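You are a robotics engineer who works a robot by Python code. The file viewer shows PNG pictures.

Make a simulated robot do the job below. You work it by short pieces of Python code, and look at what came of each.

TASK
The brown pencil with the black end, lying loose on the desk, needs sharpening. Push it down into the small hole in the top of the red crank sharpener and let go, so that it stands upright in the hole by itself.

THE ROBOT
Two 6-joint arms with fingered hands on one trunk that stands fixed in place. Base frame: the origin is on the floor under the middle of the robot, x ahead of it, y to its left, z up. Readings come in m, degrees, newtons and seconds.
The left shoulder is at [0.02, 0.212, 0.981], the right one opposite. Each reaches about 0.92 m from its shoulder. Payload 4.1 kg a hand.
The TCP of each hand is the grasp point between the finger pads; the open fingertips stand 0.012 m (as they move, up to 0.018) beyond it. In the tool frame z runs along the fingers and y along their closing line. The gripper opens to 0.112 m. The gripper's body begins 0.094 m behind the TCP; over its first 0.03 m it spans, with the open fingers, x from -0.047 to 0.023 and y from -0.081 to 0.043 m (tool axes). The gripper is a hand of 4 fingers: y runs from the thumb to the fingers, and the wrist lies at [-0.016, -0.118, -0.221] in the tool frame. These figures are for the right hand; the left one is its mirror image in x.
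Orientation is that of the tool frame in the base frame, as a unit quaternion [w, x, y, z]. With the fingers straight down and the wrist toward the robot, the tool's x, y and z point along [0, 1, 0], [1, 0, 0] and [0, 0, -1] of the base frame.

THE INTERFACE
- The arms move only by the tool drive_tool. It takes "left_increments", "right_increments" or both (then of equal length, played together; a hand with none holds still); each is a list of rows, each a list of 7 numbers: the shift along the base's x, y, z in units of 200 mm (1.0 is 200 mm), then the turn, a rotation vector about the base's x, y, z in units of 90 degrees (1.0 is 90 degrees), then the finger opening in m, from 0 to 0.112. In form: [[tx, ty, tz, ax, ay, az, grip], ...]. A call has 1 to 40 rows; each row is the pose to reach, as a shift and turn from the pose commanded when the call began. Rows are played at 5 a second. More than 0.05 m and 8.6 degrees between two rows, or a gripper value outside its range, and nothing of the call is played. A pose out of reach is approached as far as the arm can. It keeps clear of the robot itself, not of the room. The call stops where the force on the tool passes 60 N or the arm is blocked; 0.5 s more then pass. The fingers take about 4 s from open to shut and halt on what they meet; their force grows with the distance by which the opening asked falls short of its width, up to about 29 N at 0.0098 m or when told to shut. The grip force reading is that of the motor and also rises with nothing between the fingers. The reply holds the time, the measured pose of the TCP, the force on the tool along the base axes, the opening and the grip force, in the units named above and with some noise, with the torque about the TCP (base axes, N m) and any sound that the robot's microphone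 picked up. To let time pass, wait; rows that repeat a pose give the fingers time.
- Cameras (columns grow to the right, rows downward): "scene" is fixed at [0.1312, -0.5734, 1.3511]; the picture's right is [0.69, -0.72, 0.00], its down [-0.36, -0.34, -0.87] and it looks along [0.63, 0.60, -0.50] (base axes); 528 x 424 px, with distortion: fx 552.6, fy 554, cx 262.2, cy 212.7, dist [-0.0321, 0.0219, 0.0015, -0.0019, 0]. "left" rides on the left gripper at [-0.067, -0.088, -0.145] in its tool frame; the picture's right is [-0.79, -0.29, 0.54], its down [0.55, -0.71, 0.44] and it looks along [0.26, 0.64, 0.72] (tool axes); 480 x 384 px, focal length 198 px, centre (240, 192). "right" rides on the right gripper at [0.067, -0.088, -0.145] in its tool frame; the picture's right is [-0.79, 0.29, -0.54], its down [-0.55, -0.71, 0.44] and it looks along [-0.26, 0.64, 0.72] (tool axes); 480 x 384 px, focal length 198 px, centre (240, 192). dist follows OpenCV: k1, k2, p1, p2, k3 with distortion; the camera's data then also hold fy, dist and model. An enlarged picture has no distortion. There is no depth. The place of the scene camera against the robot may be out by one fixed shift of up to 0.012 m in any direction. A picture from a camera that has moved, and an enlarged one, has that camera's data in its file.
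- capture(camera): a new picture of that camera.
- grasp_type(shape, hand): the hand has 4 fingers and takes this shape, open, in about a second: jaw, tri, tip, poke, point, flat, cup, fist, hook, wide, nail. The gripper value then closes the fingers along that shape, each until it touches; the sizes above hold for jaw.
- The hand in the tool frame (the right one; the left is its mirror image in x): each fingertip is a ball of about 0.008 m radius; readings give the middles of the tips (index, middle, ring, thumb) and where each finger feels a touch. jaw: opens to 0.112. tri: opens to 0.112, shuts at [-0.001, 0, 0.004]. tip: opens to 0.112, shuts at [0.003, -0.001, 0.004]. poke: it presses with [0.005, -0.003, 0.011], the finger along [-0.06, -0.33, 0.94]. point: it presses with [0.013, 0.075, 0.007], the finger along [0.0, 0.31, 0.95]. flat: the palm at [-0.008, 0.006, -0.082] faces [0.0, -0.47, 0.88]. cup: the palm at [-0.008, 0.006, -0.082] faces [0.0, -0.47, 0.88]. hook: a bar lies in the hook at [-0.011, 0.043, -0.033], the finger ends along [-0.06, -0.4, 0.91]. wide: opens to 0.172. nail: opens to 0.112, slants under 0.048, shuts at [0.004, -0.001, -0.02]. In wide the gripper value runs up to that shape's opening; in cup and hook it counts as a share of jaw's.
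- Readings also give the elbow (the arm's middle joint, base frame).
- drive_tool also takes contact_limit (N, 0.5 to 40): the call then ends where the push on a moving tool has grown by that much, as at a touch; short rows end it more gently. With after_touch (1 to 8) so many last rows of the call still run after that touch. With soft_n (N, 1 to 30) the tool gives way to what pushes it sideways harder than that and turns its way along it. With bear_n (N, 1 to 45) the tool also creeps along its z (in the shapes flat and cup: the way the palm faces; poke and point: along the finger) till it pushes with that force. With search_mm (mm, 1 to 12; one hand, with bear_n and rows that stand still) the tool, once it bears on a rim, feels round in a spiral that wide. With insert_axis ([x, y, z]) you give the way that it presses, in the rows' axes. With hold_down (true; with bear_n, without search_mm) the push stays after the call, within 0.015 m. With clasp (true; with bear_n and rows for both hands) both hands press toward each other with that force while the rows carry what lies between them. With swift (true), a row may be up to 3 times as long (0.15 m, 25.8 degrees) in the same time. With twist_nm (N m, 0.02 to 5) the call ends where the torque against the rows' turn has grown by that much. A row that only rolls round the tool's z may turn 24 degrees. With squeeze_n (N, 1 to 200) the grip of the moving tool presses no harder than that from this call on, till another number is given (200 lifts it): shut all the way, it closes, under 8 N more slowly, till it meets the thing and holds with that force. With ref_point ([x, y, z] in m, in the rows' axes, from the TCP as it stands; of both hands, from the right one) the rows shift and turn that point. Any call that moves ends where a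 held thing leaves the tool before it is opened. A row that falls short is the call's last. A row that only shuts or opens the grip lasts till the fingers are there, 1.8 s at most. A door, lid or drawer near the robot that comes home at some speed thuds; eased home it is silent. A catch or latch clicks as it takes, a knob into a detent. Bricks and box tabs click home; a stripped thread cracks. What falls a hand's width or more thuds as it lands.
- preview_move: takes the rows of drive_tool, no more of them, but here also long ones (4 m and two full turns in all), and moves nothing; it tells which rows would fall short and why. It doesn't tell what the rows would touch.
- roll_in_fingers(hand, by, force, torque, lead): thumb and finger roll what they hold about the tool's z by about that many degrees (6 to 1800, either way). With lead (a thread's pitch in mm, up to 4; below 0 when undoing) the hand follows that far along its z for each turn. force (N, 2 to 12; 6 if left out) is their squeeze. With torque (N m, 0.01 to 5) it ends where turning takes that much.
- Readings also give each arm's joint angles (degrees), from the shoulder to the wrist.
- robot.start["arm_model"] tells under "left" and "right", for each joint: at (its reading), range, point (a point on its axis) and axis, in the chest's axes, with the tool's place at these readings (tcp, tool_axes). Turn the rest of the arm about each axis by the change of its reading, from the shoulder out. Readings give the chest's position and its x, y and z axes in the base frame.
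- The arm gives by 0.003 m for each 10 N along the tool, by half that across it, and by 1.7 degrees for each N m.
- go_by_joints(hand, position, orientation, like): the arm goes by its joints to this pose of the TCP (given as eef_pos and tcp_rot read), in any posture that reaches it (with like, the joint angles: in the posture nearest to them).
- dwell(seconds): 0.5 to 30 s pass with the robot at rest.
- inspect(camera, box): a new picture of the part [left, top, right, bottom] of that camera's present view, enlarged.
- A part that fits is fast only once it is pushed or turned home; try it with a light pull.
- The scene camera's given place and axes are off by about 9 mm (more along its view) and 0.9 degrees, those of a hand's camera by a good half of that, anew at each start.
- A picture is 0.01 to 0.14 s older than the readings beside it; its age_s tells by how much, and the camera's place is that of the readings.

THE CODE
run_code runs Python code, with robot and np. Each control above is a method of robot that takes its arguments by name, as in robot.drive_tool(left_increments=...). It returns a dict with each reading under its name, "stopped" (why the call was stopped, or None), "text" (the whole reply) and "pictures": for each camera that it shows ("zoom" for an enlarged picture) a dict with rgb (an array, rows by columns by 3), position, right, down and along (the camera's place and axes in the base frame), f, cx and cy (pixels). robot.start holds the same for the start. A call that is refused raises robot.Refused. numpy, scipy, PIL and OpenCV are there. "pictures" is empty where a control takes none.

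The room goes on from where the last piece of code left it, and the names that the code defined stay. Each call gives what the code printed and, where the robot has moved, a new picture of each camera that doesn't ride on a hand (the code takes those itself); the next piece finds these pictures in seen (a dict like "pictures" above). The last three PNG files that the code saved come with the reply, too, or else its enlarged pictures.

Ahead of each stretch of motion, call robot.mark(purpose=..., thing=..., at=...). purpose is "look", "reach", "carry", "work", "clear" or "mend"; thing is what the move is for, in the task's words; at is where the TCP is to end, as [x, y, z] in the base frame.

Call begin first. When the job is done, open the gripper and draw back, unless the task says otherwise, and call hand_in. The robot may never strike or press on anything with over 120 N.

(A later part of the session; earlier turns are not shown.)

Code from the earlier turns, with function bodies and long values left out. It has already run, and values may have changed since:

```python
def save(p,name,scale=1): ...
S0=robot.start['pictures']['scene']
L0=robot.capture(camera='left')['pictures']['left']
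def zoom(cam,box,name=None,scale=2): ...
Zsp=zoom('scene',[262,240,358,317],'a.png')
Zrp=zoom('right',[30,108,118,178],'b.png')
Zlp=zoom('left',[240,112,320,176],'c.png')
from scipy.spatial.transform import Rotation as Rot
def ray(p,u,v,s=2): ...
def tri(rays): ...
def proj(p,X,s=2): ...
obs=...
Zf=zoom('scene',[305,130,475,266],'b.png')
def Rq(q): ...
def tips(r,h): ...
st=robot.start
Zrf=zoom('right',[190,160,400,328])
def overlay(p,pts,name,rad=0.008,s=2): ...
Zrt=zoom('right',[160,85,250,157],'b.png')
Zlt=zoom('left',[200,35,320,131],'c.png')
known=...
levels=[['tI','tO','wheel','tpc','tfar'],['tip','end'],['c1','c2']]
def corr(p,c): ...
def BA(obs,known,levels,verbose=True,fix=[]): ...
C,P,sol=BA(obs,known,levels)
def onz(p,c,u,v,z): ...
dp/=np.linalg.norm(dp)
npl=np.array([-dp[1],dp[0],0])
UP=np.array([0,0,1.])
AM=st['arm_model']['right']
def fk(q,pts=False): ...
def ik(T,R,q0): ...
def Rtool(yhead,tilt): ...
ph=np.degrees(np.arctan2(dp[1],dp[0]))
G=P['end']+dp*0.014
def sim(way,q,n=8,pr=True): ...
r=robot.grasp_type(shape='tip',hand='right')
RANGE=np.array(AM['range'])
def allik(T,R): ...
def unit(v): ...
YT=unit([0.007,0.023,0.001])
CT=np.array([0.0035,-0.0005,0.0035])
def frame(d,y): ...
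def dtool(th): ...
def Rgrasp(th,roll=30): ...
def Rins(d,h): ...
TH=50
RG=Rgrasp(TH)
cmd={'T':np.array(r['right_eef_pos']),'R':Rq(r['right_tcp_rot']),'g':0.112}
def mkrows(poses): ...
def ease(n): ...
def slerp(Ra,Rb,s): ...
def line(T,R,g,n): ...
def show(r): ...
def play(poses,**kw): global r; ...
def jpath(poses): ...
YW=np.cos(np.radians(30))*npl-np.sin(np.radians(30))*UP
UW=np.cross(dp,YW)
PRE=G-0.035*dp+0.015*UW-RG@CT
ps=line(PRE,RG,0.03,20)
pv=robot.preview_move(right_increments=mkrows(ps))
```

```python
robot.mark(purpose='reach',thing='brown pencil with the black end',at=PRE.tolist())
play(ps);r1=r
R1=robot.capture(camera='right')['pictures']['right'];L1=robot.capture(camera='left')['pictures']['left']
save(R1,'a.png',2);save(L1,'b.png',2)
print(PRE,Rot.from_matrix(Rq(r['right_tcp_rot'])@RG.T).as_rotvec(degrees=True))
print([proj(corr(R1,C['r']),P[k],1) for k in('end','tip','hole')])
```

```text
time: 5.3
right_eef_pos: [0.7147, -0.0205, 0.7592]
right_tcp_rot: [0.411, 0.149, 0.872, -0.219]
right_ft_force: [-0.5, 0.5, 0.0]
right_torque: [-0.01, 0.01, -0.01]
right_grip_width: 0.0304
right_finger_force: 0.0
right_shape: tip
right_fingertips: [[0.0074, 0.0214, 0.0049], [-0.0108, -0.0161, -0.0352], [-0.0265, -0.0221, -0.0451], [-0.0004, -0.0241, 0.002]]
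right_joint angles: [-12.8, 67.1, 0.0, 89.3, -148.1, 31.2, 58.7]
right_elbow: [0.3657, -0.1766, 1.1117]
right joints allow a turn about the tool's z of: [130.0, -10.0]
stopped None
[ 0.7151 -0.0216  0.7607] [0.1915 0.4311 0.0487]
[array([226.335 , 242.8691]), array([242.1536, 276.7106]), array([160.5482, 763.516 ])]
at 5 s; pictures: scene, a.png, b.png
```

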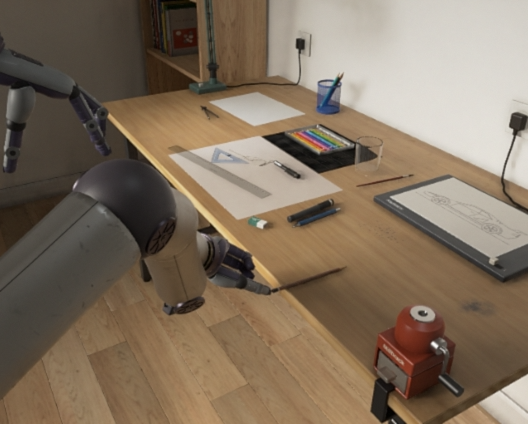

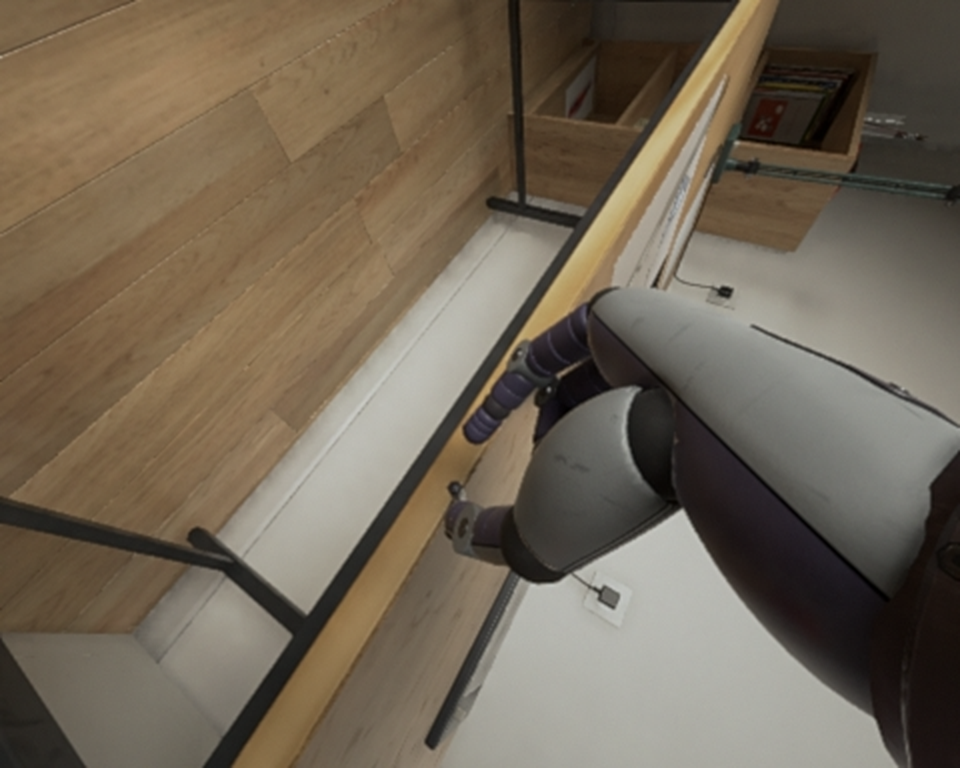

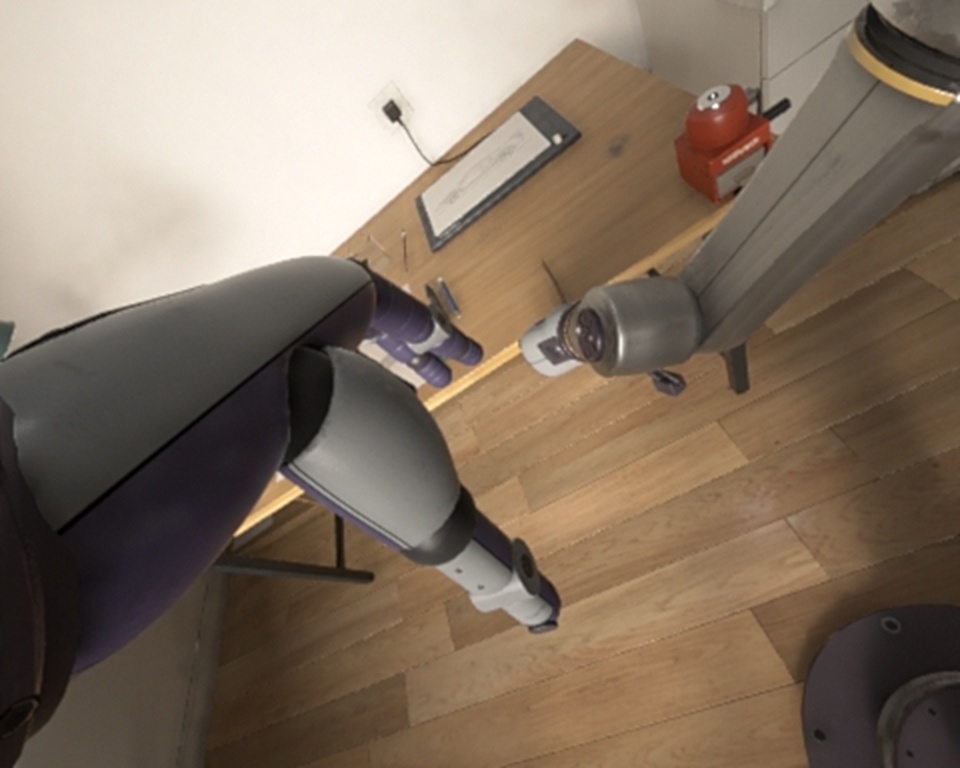

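```python
Zr1=zoom('right',[190,205,270,269]);Zs1=zoom('scene',[215,240,303,310]);Zr1b=zoom('right',[190,305,290,384],'c.png')
t1=tips(r1,'right')
overlay(corr(Zr1,C['r']),[t1[0],t1[3],P['end']],'a.png');overlay(corr(Zs1,C['s']),[t1[0],t1[3],P['end']],'b.png')
```

```text
right [190, 205, 270, 269] (384, 480, 3) {'position': array([ 0.5395, -0.0188,  0.8116]), 'right': array([0.2627, 0.4561, 0.8503]), 'down': array([ 0.3102, -0.8744,  0.3731]), 'along': array([ 0.9137,  0.1657, -0.3712]), 'f': 1187.3, 'cx': 300.0, 'cy': -78.0, 'age_s': 0.029}
scene [215, 240, 303, 310] (425, 528, 3) {'position': array([ 0.1312, -0.5734,  1.3511]), 'right': array([ 0.6907, -0.7231,  0.    ]), 'down': array([-0.3612, -0.345 , -0.8663]), 'along': array([ 0.6265,  0.5984, -0.4995]), 'f': 3314.6, 'cx': 282.8, 'cy': -160.4, 'age_s': 0.023}
right [190, 305, 290, 384] (384, 480, 3) {'position': array([ 0.5395, -0.0188,  0.8116]), 'right': array([0.2627, 0.4561, 0.8503]), 'down': array([ 0.3102, -0.8744,  0.3731]), 'along': array([ 0.9137,  0.1657, -0.3712]), 'f': 949.8, 'cx': 240.0, 'cy': -537.6, 'age_s': 0.029}
[597.2013  97.3931] 93.9791697640302
[527.3891 629.2855] 109.70870479002217
[436.0333 454.3783] 91.98266621088159
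[491.357  542.1377] 51.9321740436392
[597.6269 594.0832] 54.23126962815379
[693.8177 615.5402] 52.58549245789349
at 5 s; pictures: c.png, a.png, b.png
```

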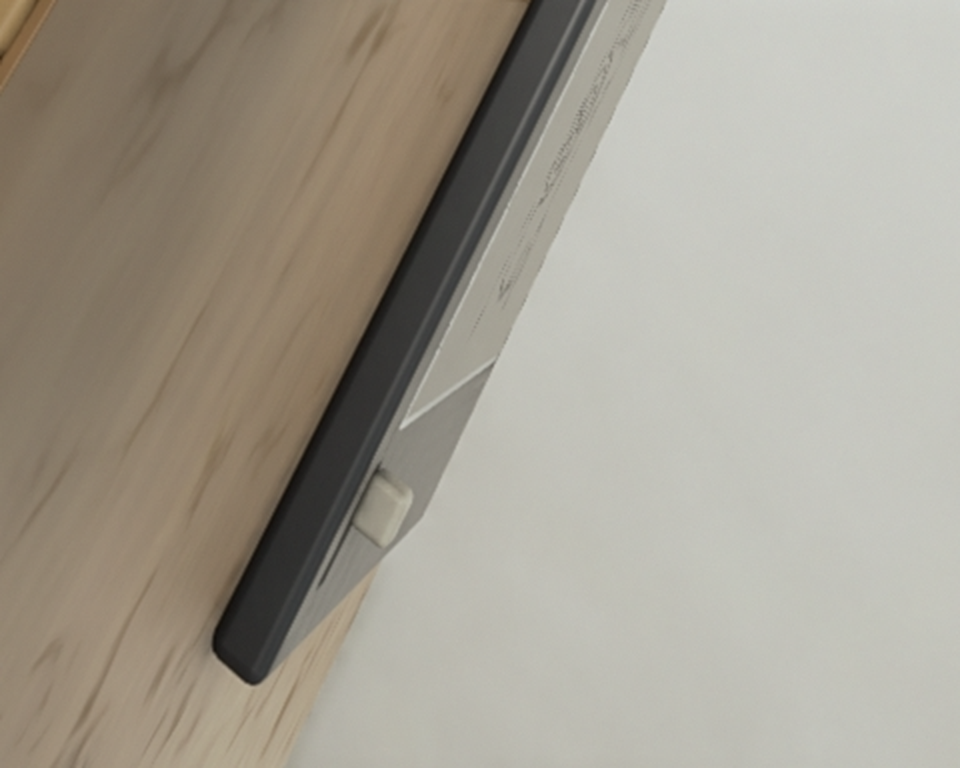

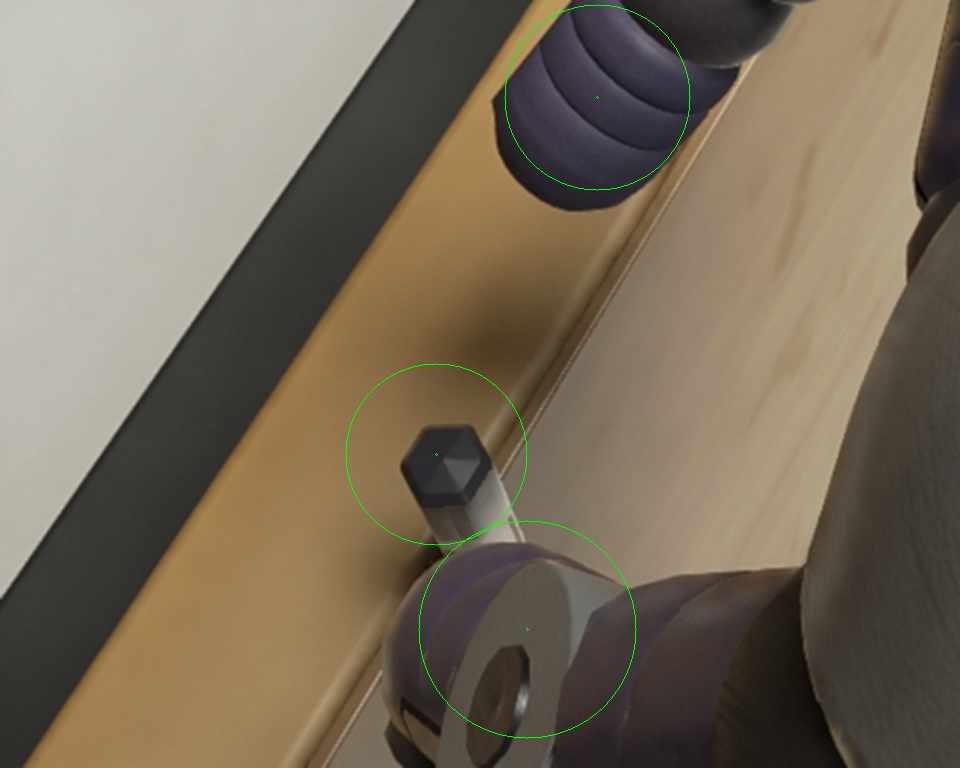

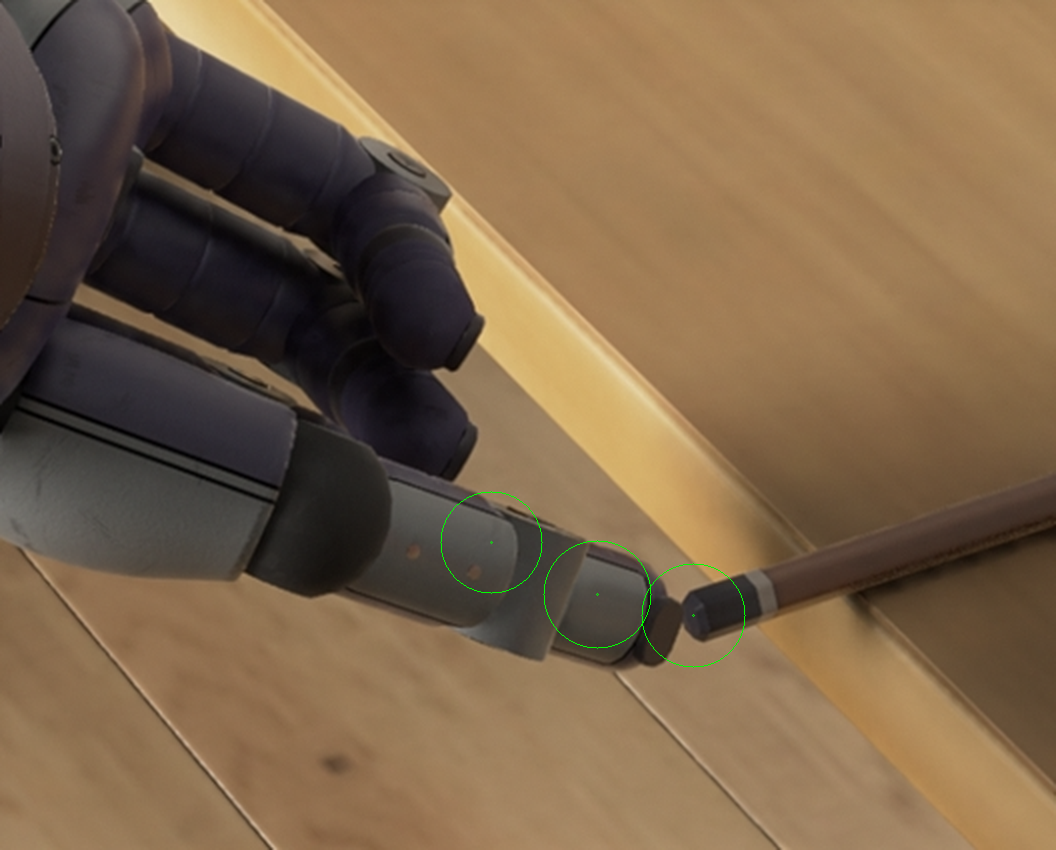

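```python
obs['end']=[('s',Zsp,114,562),('r',Zrp,120,584),('l',Zlp,567,563),('r',Zr1,444,463)]
obs['tfar'].append(('r',Zr1b,496,358))
obs['tnear']=[('r',Zr1b,401,429),('r',Zrt,340,321),('l',Zlt,601,297)];levels[0].append('tnear')
known=[k[:5]+(k[5]*1.3,) for k in known]+[('r',Zr1,587,117,t1[0],10),('r',Zr1,492,655,t1[3],12),('s',Zs1,612,608,t1[3],7)]
C,P,sol=BA(obs,known,levels)
dp=P['tip']-P['end'];dp[2]=0;dp=unit(dp);npl=np.array([-dp[1],dp[0],0]);print(dp,np.linalg.norm(P['tip']-P['end']))
def nearest(p,c,u,v,X):
    o,d=ray(corr(p,C[c]),u,v);return o+d*((X-o)@d)
def totool(r,X): return Rq(r['right_tcp_rot']).T@(X-np.array(r['right_eef_pos']))
print('index',totool(r1,nearest(Zr1,'r',587,117,t1[0])),r1['right_fingertips'][0])
print('thumb',totool(r1,nearest(Zr1,'r',492,655,t1[3])),r1['right_fingertips'][3])
X,e=tri([ray(corr(Zr1,C['r']),492,655),ray(corr(Zs1,C['s']),612,608)]);print('thumb tri',totool(r1,X),e)
print('index0',totool(st,tri([ray(corr(Zrf,C['r']),260,110),ray(corr(Zf,C['s']),667,421)])[0]),st['right_fingertips'][0])
print('thumb0',totool(st,tri([ray(corr(Zrf,C['r']),112,690),ray(corr(Zf,C['s']),128,662)])[0]),st['right_fingertips'][3])
overlay(corr(Zr1,C['r']),[nearest(Zr1,'r',587,117,t1[0]),X],'a.png');overlay(corr(Zs1,C['s']),[X],'b.png')
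```

```text
cost 22.126077445063512 79 max 2.0119085733954214
s [ 5.0823 -7.0234 -5.9886] [ 0.6617  0.0753 -0.1042] [1.6919 0.9647 1.2211] [0.0739 0.132  0.077 ]
r [-0.1608 -4.5832 -7.2263] [-0.3867 -0.1652  0.2132] [0.545  0.5619 0.9666] [0.1171 0.1184 0.1194]
l [ 0.0068  4.1925 -5.1963] [-0.3835  0.0117 -0.3338] [0.8622 0.8176 1.3111] [0.1405 0.152  0.1169]
tip [ 0.8881 -0.0882  0.745 ] [1.7073 0.7526 0.9542]
end [ 0.7303 -0.0364  0.7453] [1.2346 0.5657 0.8392]
hole [ 0.7321 -0.3224  0.8557] [1.0257 0.562  0.7603]
c1 [ 0.7002 -0.2759  0.8097] [1.0649 0.5559 0.8849]
c2 [ 0.6795 -0.3445  0.8103] [1.0449 0.5823 0.9187]
tI [ 1.069  -0.3225  0.7582] [2.4983 1.1683 1.2204]
tO [ 1.08   -0.2844  0.7581] [2.5552 1.1405 1.221 ]
wheel [ 1.1988 -0.2381  0.7582] [3.2199 1.3013 1.3018]
tpc [ 1.174  -0.0018  0.758 ] [3.2791 1.3529 1.3037]
tfar [ 1.2917 -0.3473  0.758 ] [4.0193 1.6348 1.3578]
brushtip [1.349  0.0298 0.7456] [4.8168 1.7829 1.9085]
brushend [1.1856 0.1002 0.7459] [7.1458 3.5574 4.4059]
tnear [ 1.09   -0.2872  0.7581] [2.6107 1.2049 1.19  ]
[ 0.9501 -0.312   0.    ] 0.16608308120144252
index [0.0071 0.0206 0.0054] [0.0074, 0.0214, 0.0049]
thumb [ 0.0006 -0.0256  0.0031] [-0.0004, -0.0241, 0.002]
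thumb tri [ 0.0003 -0.0254  0.0029] [0.0004 0.0004]
index0 [0.0117 0.0632 0.0032] [0.0117, 0.0637, 0.0041]
thumb0 [-0.0011 -0.0629  0.0038] [-0.0001, -0.0643, 0.002]
[586.9159 117.0853] 94.11166624239353
[497.2563 654.392 ] 110.0393668469489
[612.5997 610.3992] 54.430809223655665
at 5 s; pictures: a.png, b.png
```

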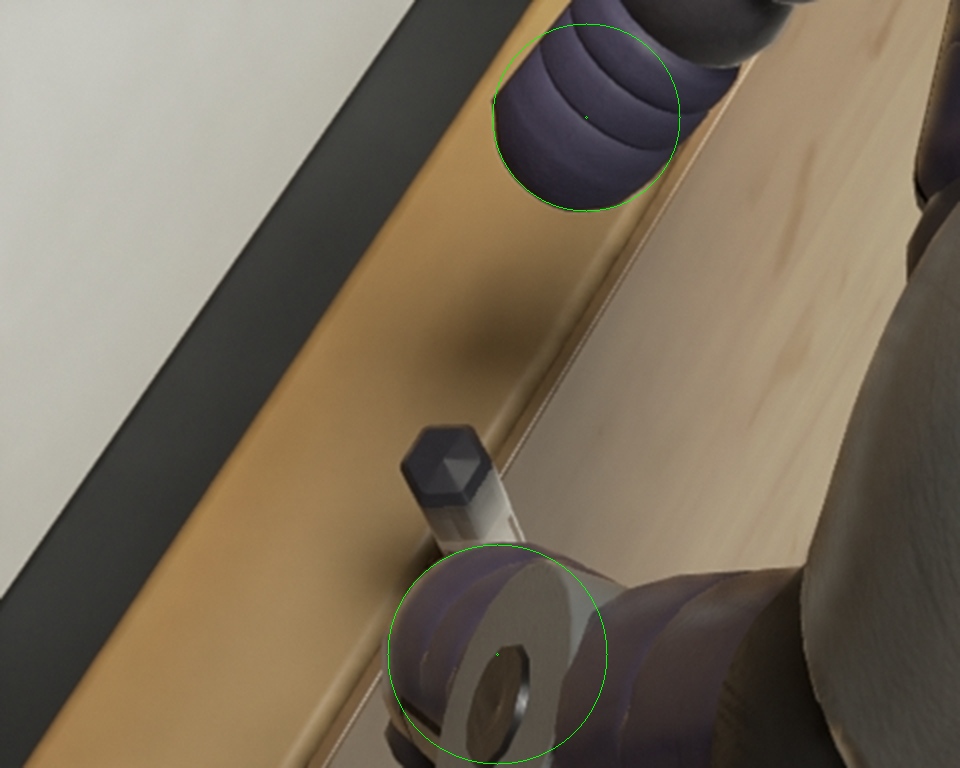

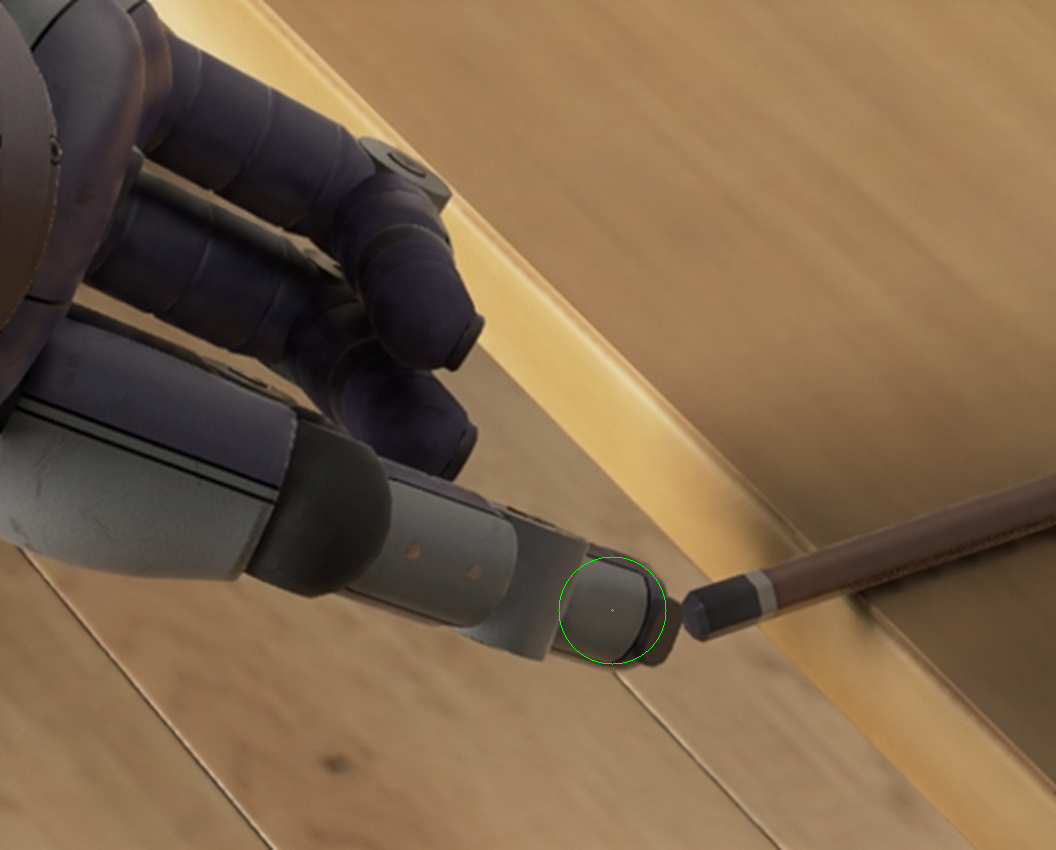

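```python
CT=np.array([0.0034,-0.002,0.004])
G=P['end']+0.0145*dp
now=np.array(r['right_eef_pos'])+Rq(r['right_tcp_rot'])@CT
TG=cmd['T']+G-now;print(G-now)
robot.mark(purpose='reach',thing='brown pencil with the black end',at=TG.tolist())
play(line(TG,cmd['R'],0.02,7));r2=r
now=np.array(r['right_eef_pos'])+Rq(r['right_tcp_rot'])@CT
print('err',(now-G)@dp,(now-G)@YW,(now-G)@UW)
Zr2=zoom('right',[195,207,275,271]);Zs2=zoom('scene',[240,250,328,320])
t2=tips(r2,'right')
overlay(corr(Zr2,C['r']),[t2[0],t2[3],P['end'],G],'a.png',rad=0.001);overlay(corr(Zs2,C['s']),[t2[0],t2[3],P['end'],G],'b.png',rad=0.001)
```

```text
[ 0.0298 -0.017  -0.0095]
time: 7.2
right_eef_pos: [0.7444, -0.0382, 0.7507]
right_tcp_rot: [0.412, 0.15, 0.872, -0.219]
right_ft_force: [0.0, -0.7, -0.2]
right_torque: [0.0, -0.01, 0.01]
right_grip_width: 0.0198
right_finger_force: 0.1
right_shape: tip
right_fingertips: [[0.0079, 0.0166, 0.0048], [-0.0106, -0.0153, -0.0352], [-0.0265, -0.0221, -0.0451], [0.0004, -0.0192, 0.0029]]
right_joint angles: [-10.2, 70.0, 0.0, 81.7, -147.6, 26.5, 55.5]
right_elbow: [0.377, -0.1856, 1.0903]
right joints allow a turn about the tool's z of: [120.0, -10.0]
stopped None
err 0.0001565286816513431 -0.0011345346154885234 0.0005337283111837195
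right [195, 207, 275, 271] (384, 480, 3) {'position': array([ 0.5707, -0.0356,  0.8032]), 'right': array([0.2631, 0.4541, 0.8512]), 'down': array([ 0.3099, -0.8754,  0.3711]), 'along': array([ 0.9136,  0.1662, -0.3711]), 'f': 1187.3, 'cx': 270.0, 'cy': -90.0, 'age_s': 0.019}
scene [240, 250, 328, 320] (425, 528, 3) {'position': array([ 0.1312, -0.5734,  1.3511]), 'right': array([ 0.6907, -0.7231,  0.    ]), 'down': array([-0.3612, -0.345 , -0.8663]), 'along': array([ 0.6265,  0.5984, -0.4995]), 'f': 3311.5, 'cx': 132.8, 'cy': -220.1, 'age_s': 0.046}
[498.7328 130.6971] 12.038910472554692
[449.3694 562.7311] 13.567482074233961
[446.1989 256.5172] 13.594576714554082
[472.9786 332.372 ] 12.728553283938707
[425.033  450.4256] 6.452688093464963
[520.2032 484.9022] 6.674216927454391
[390.1262 495.622 ] 6.598253126038466
[473.2491 468.2856] 6.55918381816689
at 7 s; pictures: scene, a.png, b.png
```

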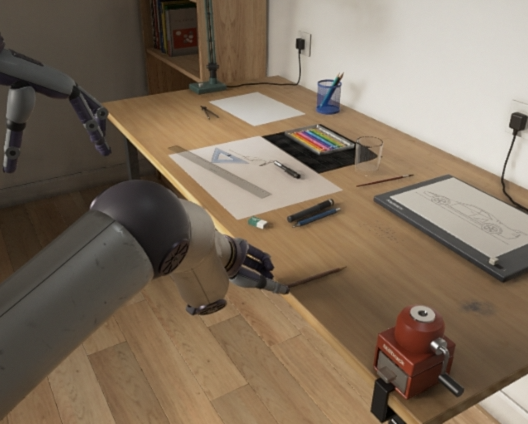

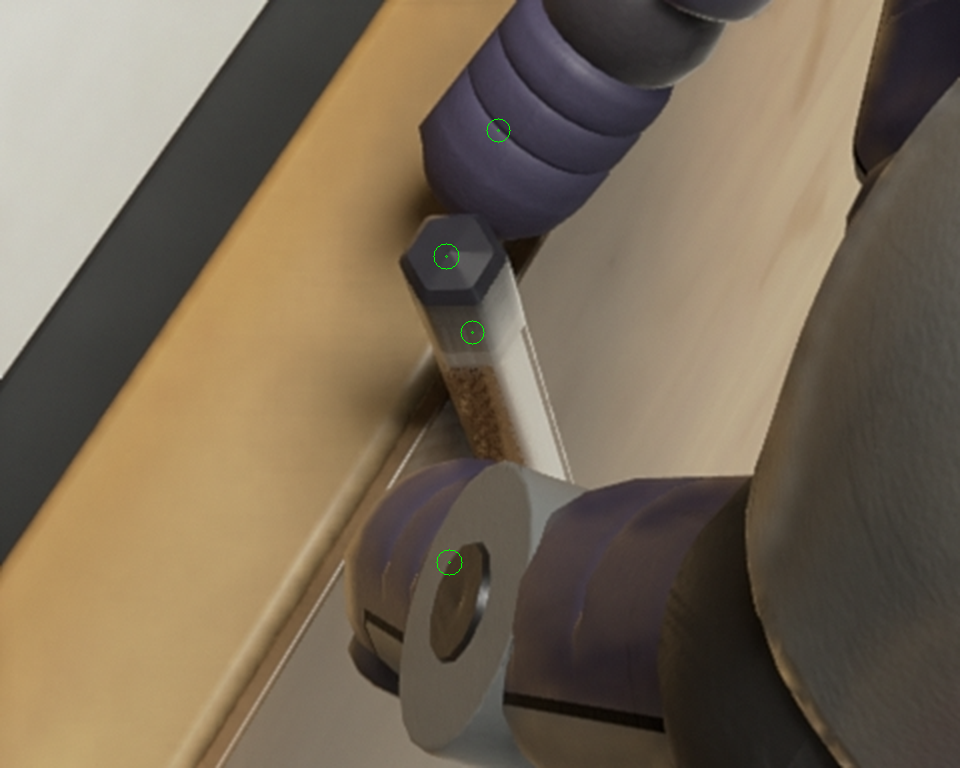

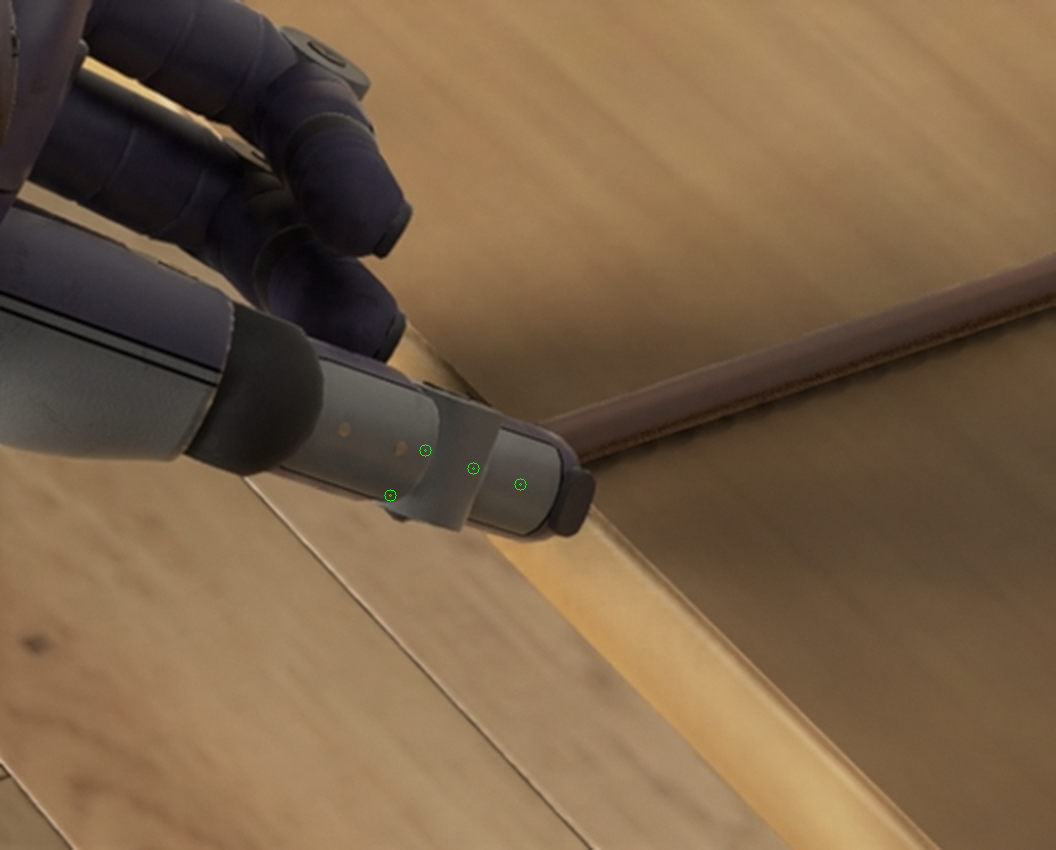

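```python
TG=cmd['T']+0.001*YW-0.0005*UW
robot.mark(purpose='reach',thing='brown pencil with the black end',at=TG.tolist())
play([(TG,cmd['R'],0.014),(TG,cmd['R'],0.0)],squeeze_n=7.5);r3=r
Zr3=zoom('right',[195,207,275,271],'a.png');Zs3=zoom('scene',[262,240,358,317],'b.png')
```

```text
time: 9.1
right_eef_pos: [0.7471, -0.0383, 0.7497]
right_tcp_rot: [0.412, 0.15, 0.872, -0.219]
right_ft_force: [0.0, -0.6, -0.5]
right_torque: [-0.02, -0.04, 0.01]
right_grip_width: 0.0036
right_finger_force: 7.4
right_shape: tip
right_fingertips: [[0.007, 0.0073, 0.0039], [-0.0113, -0.016, -0.0392], [-0.0268, -0.0249, -0.0547], [-0.0006, -0.0113, 0.0033]]
right_touch: [[0.0043, 0.0025, 0.0041], -, -, [0.0031, -0.0055, 0.004]]
right_joint angles: [-10.2, 70.1, 0.0, 81.5, -147.6, 26.5, 55.5]
right_elbow: [0.3773, -0.1862, 1.088]
right joints allow a turn about the tool's z of: [120.0, -10.0]
stopped None
right [195, 207, 275, 271] (384, 480, 3) {'position': array([ 0.5706, -0.0358,  0.803 ]), 'right': array([0.2627, 0.4545, 0.8511]), 'down': array([ 0.3108, -0.875 ,  0.3713]), 'along': array([ 0.9134,  0.1669, -0.3711]), 'f': 1187.3, 'cx': 270.0, 'cy': -90.0, 'age_s': 0.049}
scene [262, 240, 358, 317] (425, 528, 3) {'position': array([ 0.1312, -0.5734,  1.3511]), 'right': array([ 0.6907, -0.7231,  0.    ]), 'down': array([-0.3612, -0.345 , -0.8663]), 'along': array([ 0.6265,  0.5984, -0.4995]), 'f': 3031.5, 'cx': 0.8, 'cy': -148.2, 'age_s': 0.043}
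at 9 s; pictures: scene, a.png, b.png
```

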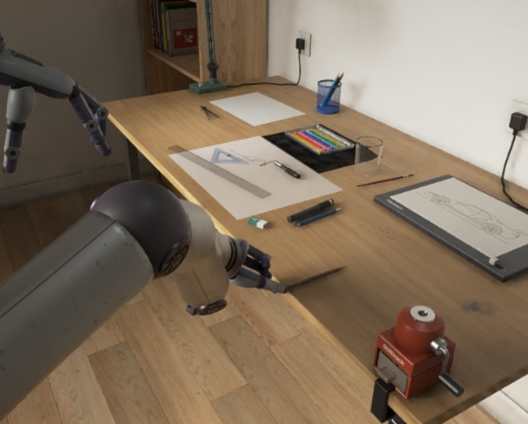

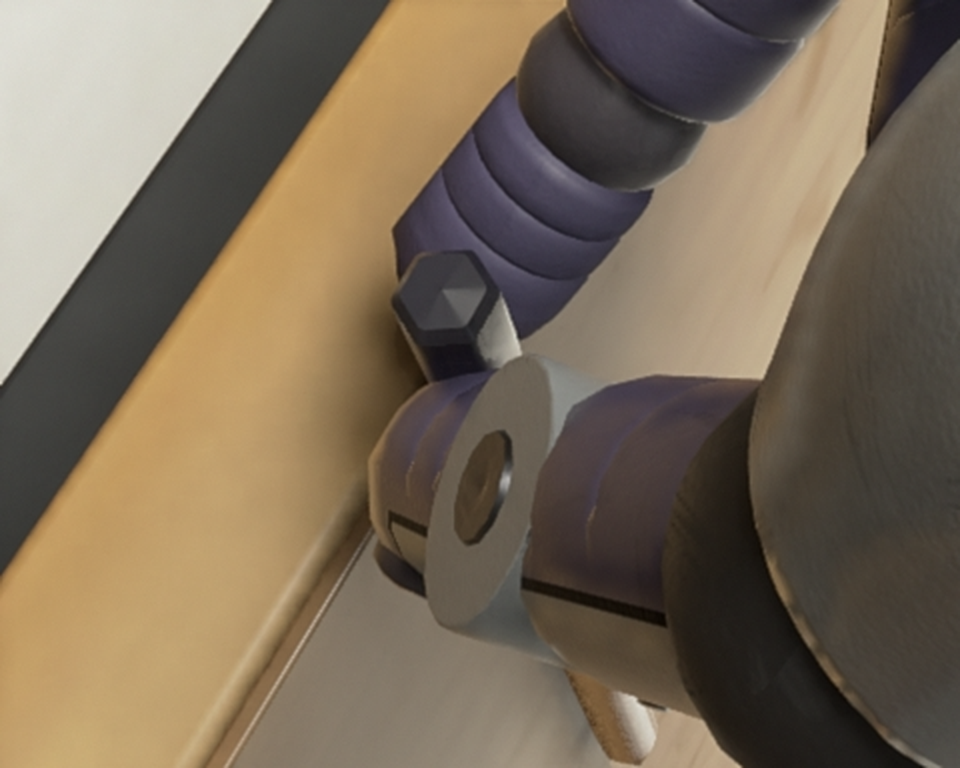

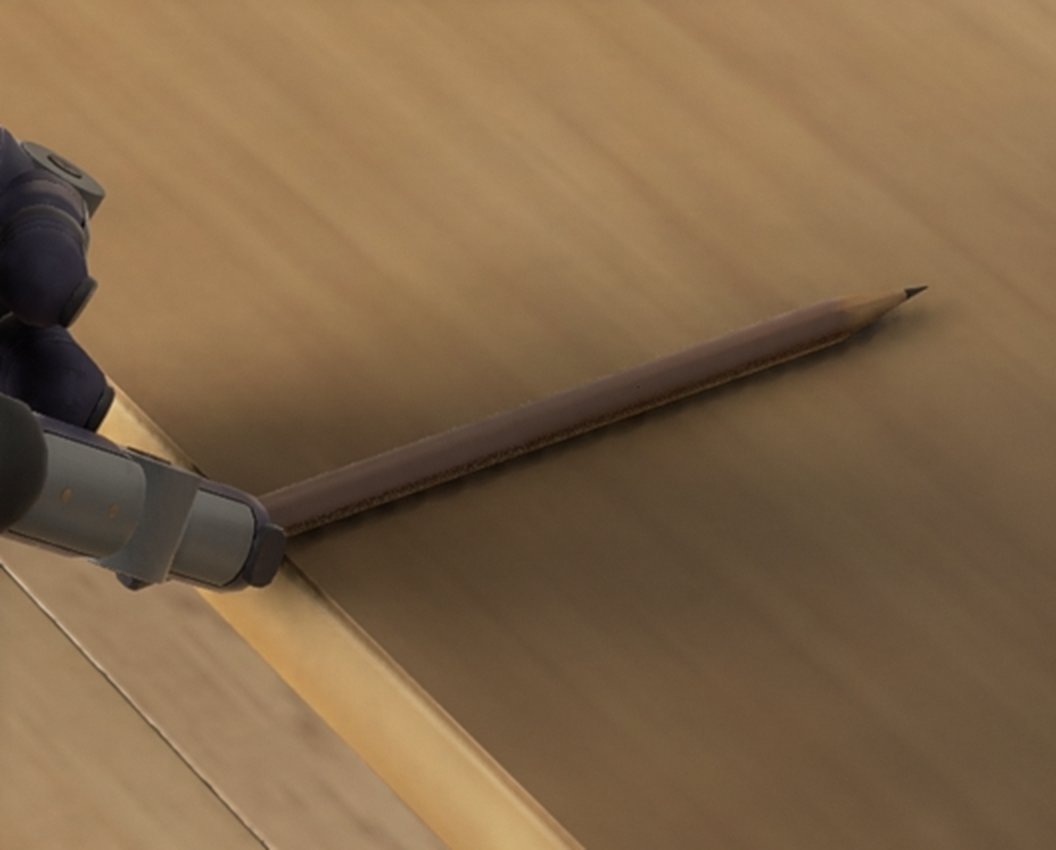

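```python
TL=cmd['T']+0.05*UP+0.01*dp
robot.mark(purpose='carry',thing='brown pencil with the black end',at=TL.tolist())
play(line(TL,cmd['R'],0.0,6),squeeze_n=10);r4=r
Zr4=zoom('right',[195,220,275,284],'a.png');Zs4=zoom('scene',[262,220,368,305],'b.png');Zl4=zoom('left',[240,100,320,164],'c.png')
```

```text
time: 10.7
right_eef_pos: [0.7549, -0.0401, 0.8004]
right_tcp_rot: [0.412, 0.15, 0.872, -0.219]
right_ft_force: [0.4, 0.2, -0.4]
right_torque: [-0.01, 0.01, -0.04]
right_grip_width: 0.0043
right_finger_force: 9.6
right_shape: tip
right_fingertips: [[0.007, 0.0073, 0.0039], [-0.0107, -0.0184, -0.0457], [-0.0276, -0.0241, -0.0629], [-0.0006, -0.0113, 0.0033]]
right_touch: [[0.0047, 0.0016, 0.0045], -, -, [0.0026, -0.005, 0.0031]]
right_joint angles: [-12.0, 65.6, 0.0, 81.6, -138.7, 23.5, 47.5]
right_elbow: [0.3682, -0.184, 1.119]
right joints allow a turn about the tool's z of: [120.0, 0.0]
stopped None
right [195, 220, 275, 284] (384, 480, 3) {'position': array([ 0.58  , -0.0383,  0.8523]), 'right': array([0.262 , 0.4554, 0.8508]), 'down': array([ 0.3109, -0.8745,  0.3723]), 'along': array([ 0.9136,  0.167 , -0.3707]), 'f': 1187.3, 'cx': 270.0, 'cy': -168.0, 'age_s': 0.03}
scene [262, 220, 368, 305] (425, 528, 3) {'position': array([ 0.1312, -0.5734,  1.3511]), 'right': array([ 0.6907, -0.7231,  0.    ]), 'down': array([-0.3612, -0.345 , -0.8663]), 'along': array([ 0.6265,  0.5984, -0.4995]), 'f': 2745.0, 'cx': 0.7, 'cy': -34.5, 'age_s': 0.024}
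left [240, 100, 320, 164] (384, 480, 3) {'position': array([0.3487, 0.0702, 1.2002]), 'right': array([-0.4703, -0.7002, -0.5371]), 'down': array([-0.5566,  0.7077, -0.4352]), 'along': array([ 0.6849,  0.0943, -0.7225]), 'f': 1187.3, 'cx': 0.0, 'cy': 552.0, 'age_s': 0.036}
at 11 s; pictures: scene, a.png, b.png, c.png
```

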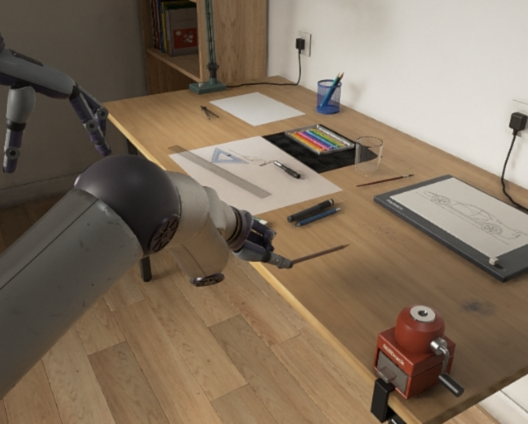

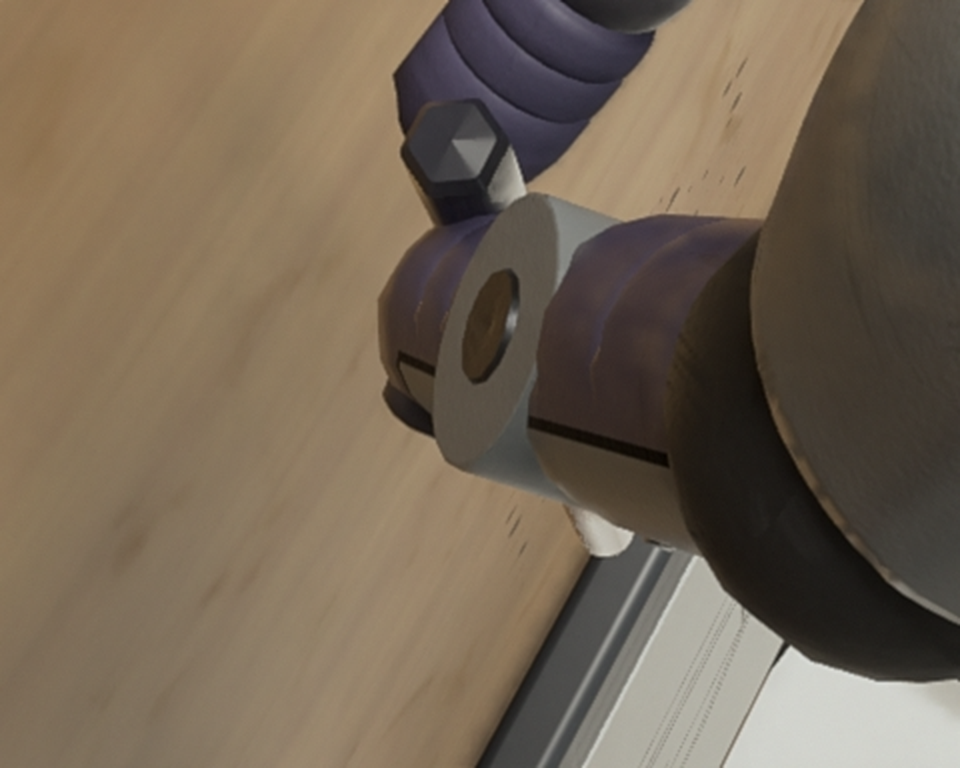

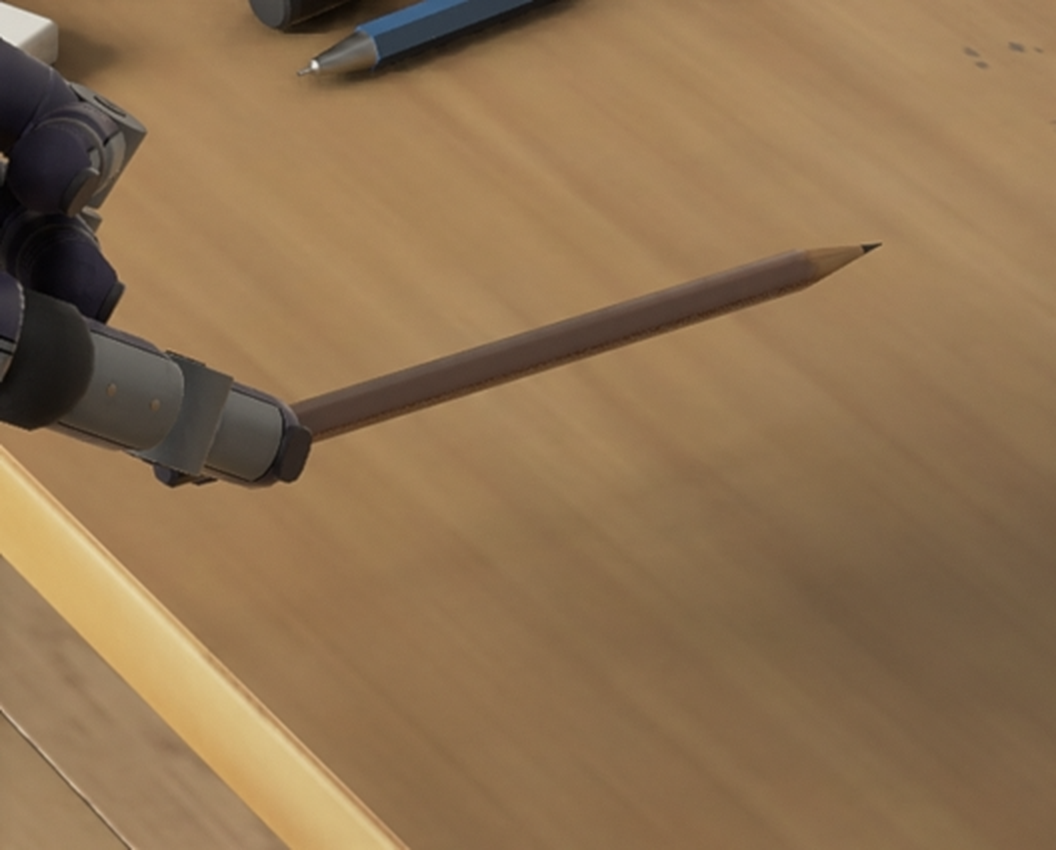

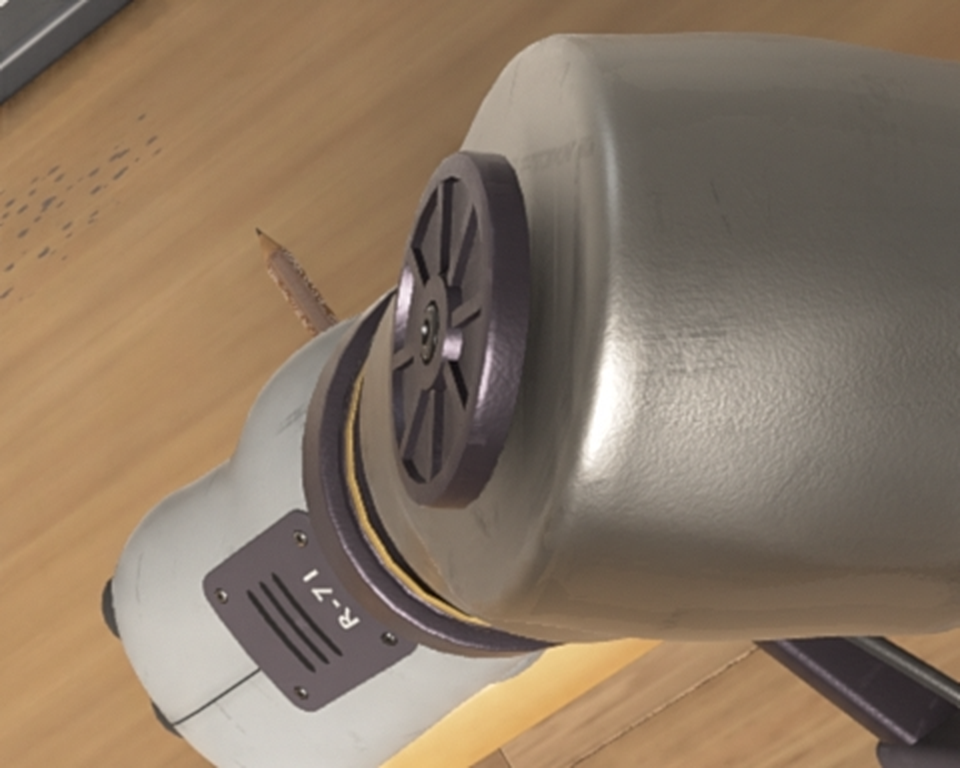

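```python
tipW,e=tri([ray(corr(Zs4,C['s']),883,243),ray(corr(Zl4,C['l']),256,227)]);print(tipW,e)
endW,e=tri([ray(corr(Zs4,C['s']),163,467),ray(corr(Zr4,C['r']),454,147)]);print(endW,e,np.linalg.norm(tipW-endW))
tipT=totool(r4,tipW);endT=totool(r4,endW);dT=unit(tipT-endT);print(tipT,endT,dT,dtool(TH))
HOLE=P['hole'].copy()
def carry(h2,n=22):
    RI=Rins(dT,h2);TI=HOLE+0.022*UP-RI@tipT
    ps=[]
    for s in ease(n):
        T=cmd['T']+(TI-cmd['T'])*np.array([s,s**1.15,1-(1-s)**1.5])
        ps.append((T,slerp(cmd['R'],RI,s),0.0))
    return ps
for h2 in(-28,-35):
    ps=carry(h2);J=jpath(ps+[(ps[-1][0]-0.07*UP,ps[-1][1],0)])
    for j,(T,R,g) in list(zip(J,ps))[1::2]: print(j,np.round(T,3),np.round(T+R@tipT,3))
    print(J[-1])
```

```text
[ 0.8992 -0.0843  0.7891] [0.0001 0.0001]
[ 0.7391 -0.0417  0.7967] [0.0001 0.0001] 0.16581768495454535
[-0.0835  0.0287  0.1229] [ 0.0125 -0.0074 -0.0074] [-0.5791  0.2177  0.7857] [-0.605   0.1501  0.782 ]
[ -12.   65.    0.   82. -138.   24.   49.    0.] [ 0.754 -0.044  0.807] [ 0.897 -0.093  0.794]
[ -12.   62.    0.   83. -133.   23.   53.    0.] [ 0.753 -0.057  0.827] [ 0.889 -0.118  0.806]
[ -12.   57.    0.   85. -125.   22.   58.    0.] [ 0.751 -0.079  0.857] [ 0.875 -0.158  0.82 ]
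[ -11.   52.    0.   85. -111.   21.   61.    0.] [ 0.748 -0.111  0.893] [ 0.852 -0.203  0.834]
[-11.  47.   0.  84. -91.  21.  59.   0.] [ 0.745 -0.15   0.93 ] [ 0.823 -0.246  0.844]
[-10.  44.   0.  79. -65.  23.  52.   0.] [ 0.741 -0.193  0.965] [ 0.793 -0.279  0.852]
[ -7.  42.   0.  71. -44.  29.  48.   0.] [ 0.738 -0.235  0.993] [ 0.767 -0.3    0.859]
[ -4.  41.   0.  64. -31.  35.  50.   0.] [ 0.735 -0.273  1.012] [ 0.748 -0.312  0.867]
[ -1.  41.   0.  59. -23.  40.  53.   0.] [ 0.733 -0.303  1.024] [ 0.738 -0.318  0.873]
[  1.  41.   0.  56. -18.  43.  57.   0.] [ 0.732 -0.323  1.028] [ 0.733 -0.321  0.877]
[  2.  41.   0.  55. -17.  43.  58.   0.] [ 0.731 -0.329  1.029] [ 0.732 -0.322  0.878]
[  4.  42.   0.  66. -20.  30.  61.   0.]
[ -12.   65.    0.   82. -138.   24.   50.    0.] [ 0.754 -0.044  0.807] [ 0.897 -0.093  0.795]
[ -12.   62.    0.   84. -134.   24.   55.    0.] [ 0.753 -0.057  0.827] [ 0.889 -0.119  0.807]
[ -12.   57.    0.   85. -128.   24.   62.    0.] [ 0.75  -0.079  0.857] [ 0.874 -0.159  0.822]
[ -11.   52.    0.   86. -117.   23.   68.    0.] [ 0.748 -0.111  0.893] [ 0.851 -0.206  0.836]
[ -10.   47.    0.   86. -101.   22.   71.    0.] [ 0.744 -0.15   0.93 ] [ 0.821 -0.249  0.846]
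[ -9.  43.   0.  83. -80.  24.  70.   0.] [ 0.741 -0.192  0.965] [ 0.79  -0.282  0.853]
[ -7.  41.   0.  78. -59.  27.  67.   0.] [ 0.738 -0.235  0.993] [ 0.764 -0.302  0.86 ]
[ -5.  39.   0.  71. -44.  32.  68.   0.] [ 0.735 -0.273  1.012] [ 0.746 -0.313  0.867]
[ -2.  39.   0.  67. -35.  36.  70.   0.] [ 0.732 -0.303  1.024] [ 0.737 -0.318  0.873]
[ -0.  39.   0.  64. -29.  38.  73.   0.] [ 0.731 -0.323  1.028] [ 0.733 -0.321  0.877]
[  0.  39.   0.  63. -28.  39.  74.   0.] [ 0.731 -0.329  1.029] [ 0.732 -0.322  0.878]
[  3.  40.   0.  75. -36.  26.  82.   0.]
at 11 s; pictures: none, as the robot has not moved
```

```python
def carry(h2,n=22):
    RI=Rins(dT,h2);TI=HOLE+0.02*UP-RI@tipT
    return [(cmd['T']+(TI-cmd['T'])*np.array([s,s**1.15,1-(1-s)**2.1]),slerp(cmd['R'],RI,s),0.0) for s in ease(n)]
ps=carry(-35);J=jpath(ps)
for j,(T,R,g) in list(zip(J,ps))[1::2]: print(j,np.round(T,3),np.round(T+R@tipT,3),np.round(fk(j[:7],True)[2][5],2))
pv=robot.preview_move(right_increments=mkrows(ps));print(pv['text'])
tp=np.array([T+R@tipT for T,R,g in ps]);near=np.linalg.norm(tp[:,:2]-HOLE[:2],axis=1)<0.06
assert 'every row' in pv['text'] and tp[near,2].min()>HOLE[2]+0.015 and J[:,5].min()>15
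robot.mark(purpose='carry',thing='brown pencil with the black end',at=ps[-1][0].tolist())
play(ps);r5=r
print(proj(corr(S0,C['s']),cmd['T'],1),proj(corr(L0,C['l']),cmd['T'],1))
Zs5=zoom('scene',[376,265,470,340],'a.png');Zl5=zoom('left',[320,0,400,64],'b.png');Zr5=zoom('right',[195,230,275,294],'c.png')
```

```text
[ -12.   64.    0.   82. -138.   24.   49.    0.] [ 0.754 -0.044  0.81 ] [ 0.897 -0.093  0.797] [ 0.57 -0.04  0.98]
[ -13.   61.    0.   84. -132.   24.   53.    0.] [ 0.753 -0.057  0.836] [ 0.889 -0.119  0.816] [ 0.57 -0.04  1.01]
[ -13.   56.    0.   85. -123.   23.   58.    0.] [ 0.75  -0.079  0.875] [ 0.874 -0.159  0.84 ] [ 0.57 -0.07  1.05]
[ -13.   50.    0.   86. -109.   23.   61.    0.] [ 0.748 -0.111  0.917] [ 0.851 -0.206  0.86 ] [ 0.57 -0.1   1.1 ]
[-12.  46.   0.  84. -91.  24.  62.   0.] [ 0.744 -0.15   0.957] [ 0.821 -0.249  0.873] [ 0.58 -0.14  1.14]
[-11.  42.   0.  80. -71.  26.  61.   0.] [ 0.741 -0.192  0.989] [ 0.79  -0.282  0.877] [ 0.58 -0.19  1.18]
[ -8.  40.   0.  75. -54.  30.  62.   0.] [ 0.738 -0.235  1.01 ] [ 0.764 -0.302  0.877] [ 0.58 -0.25  1.2 ]
[ -5.  39.   0.  70. -42.  33.  66.   0.] [ 0.735 -0.273  1.021] [ 0.746 -0.313  0.876] [ 0.58 -0.3   1.22]
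[ -2.  39.   0.  66. -34.  36.  70.   0.] [ 0.732 -0.303  1.026] [ 0.737 -0.318  0.875] [ 0.57 -0.33  1.22]
[ -0.  39.   0.  64. -30.  38.  73.   0.] [ 0.731 -0.323  1.027] [ 0.733 -0.321  0.875] [ 0.57 -0.36  1.22]
[  0.  39.   0.  63. -28.  38.  74.   0.] [ 0.731 -0.329  1.027] [ 0.732 -0.322  0.876] [ 0.57 -0.36  1.22]
every row is in reach
right fingertips at the last pose, as now bent (base frame): [[0.742, -0.33, 1.026], [0.697, -0.344, 1.06], [0.675, -0.356, 1.065], [0.726, -0.32, 1.027]]
Traceback (most recent call last):
  File "code21", line 11, in <module>
    play(ps);r5=r
    ~~~~^^^^
  File "code13", line 15, in play
    r=robot.drive_tool(right_increments=mkrows(poses),**kw)
Refused: row 8 steps farther than a row can; nothing moved
at 11 s; pictures: scene
```

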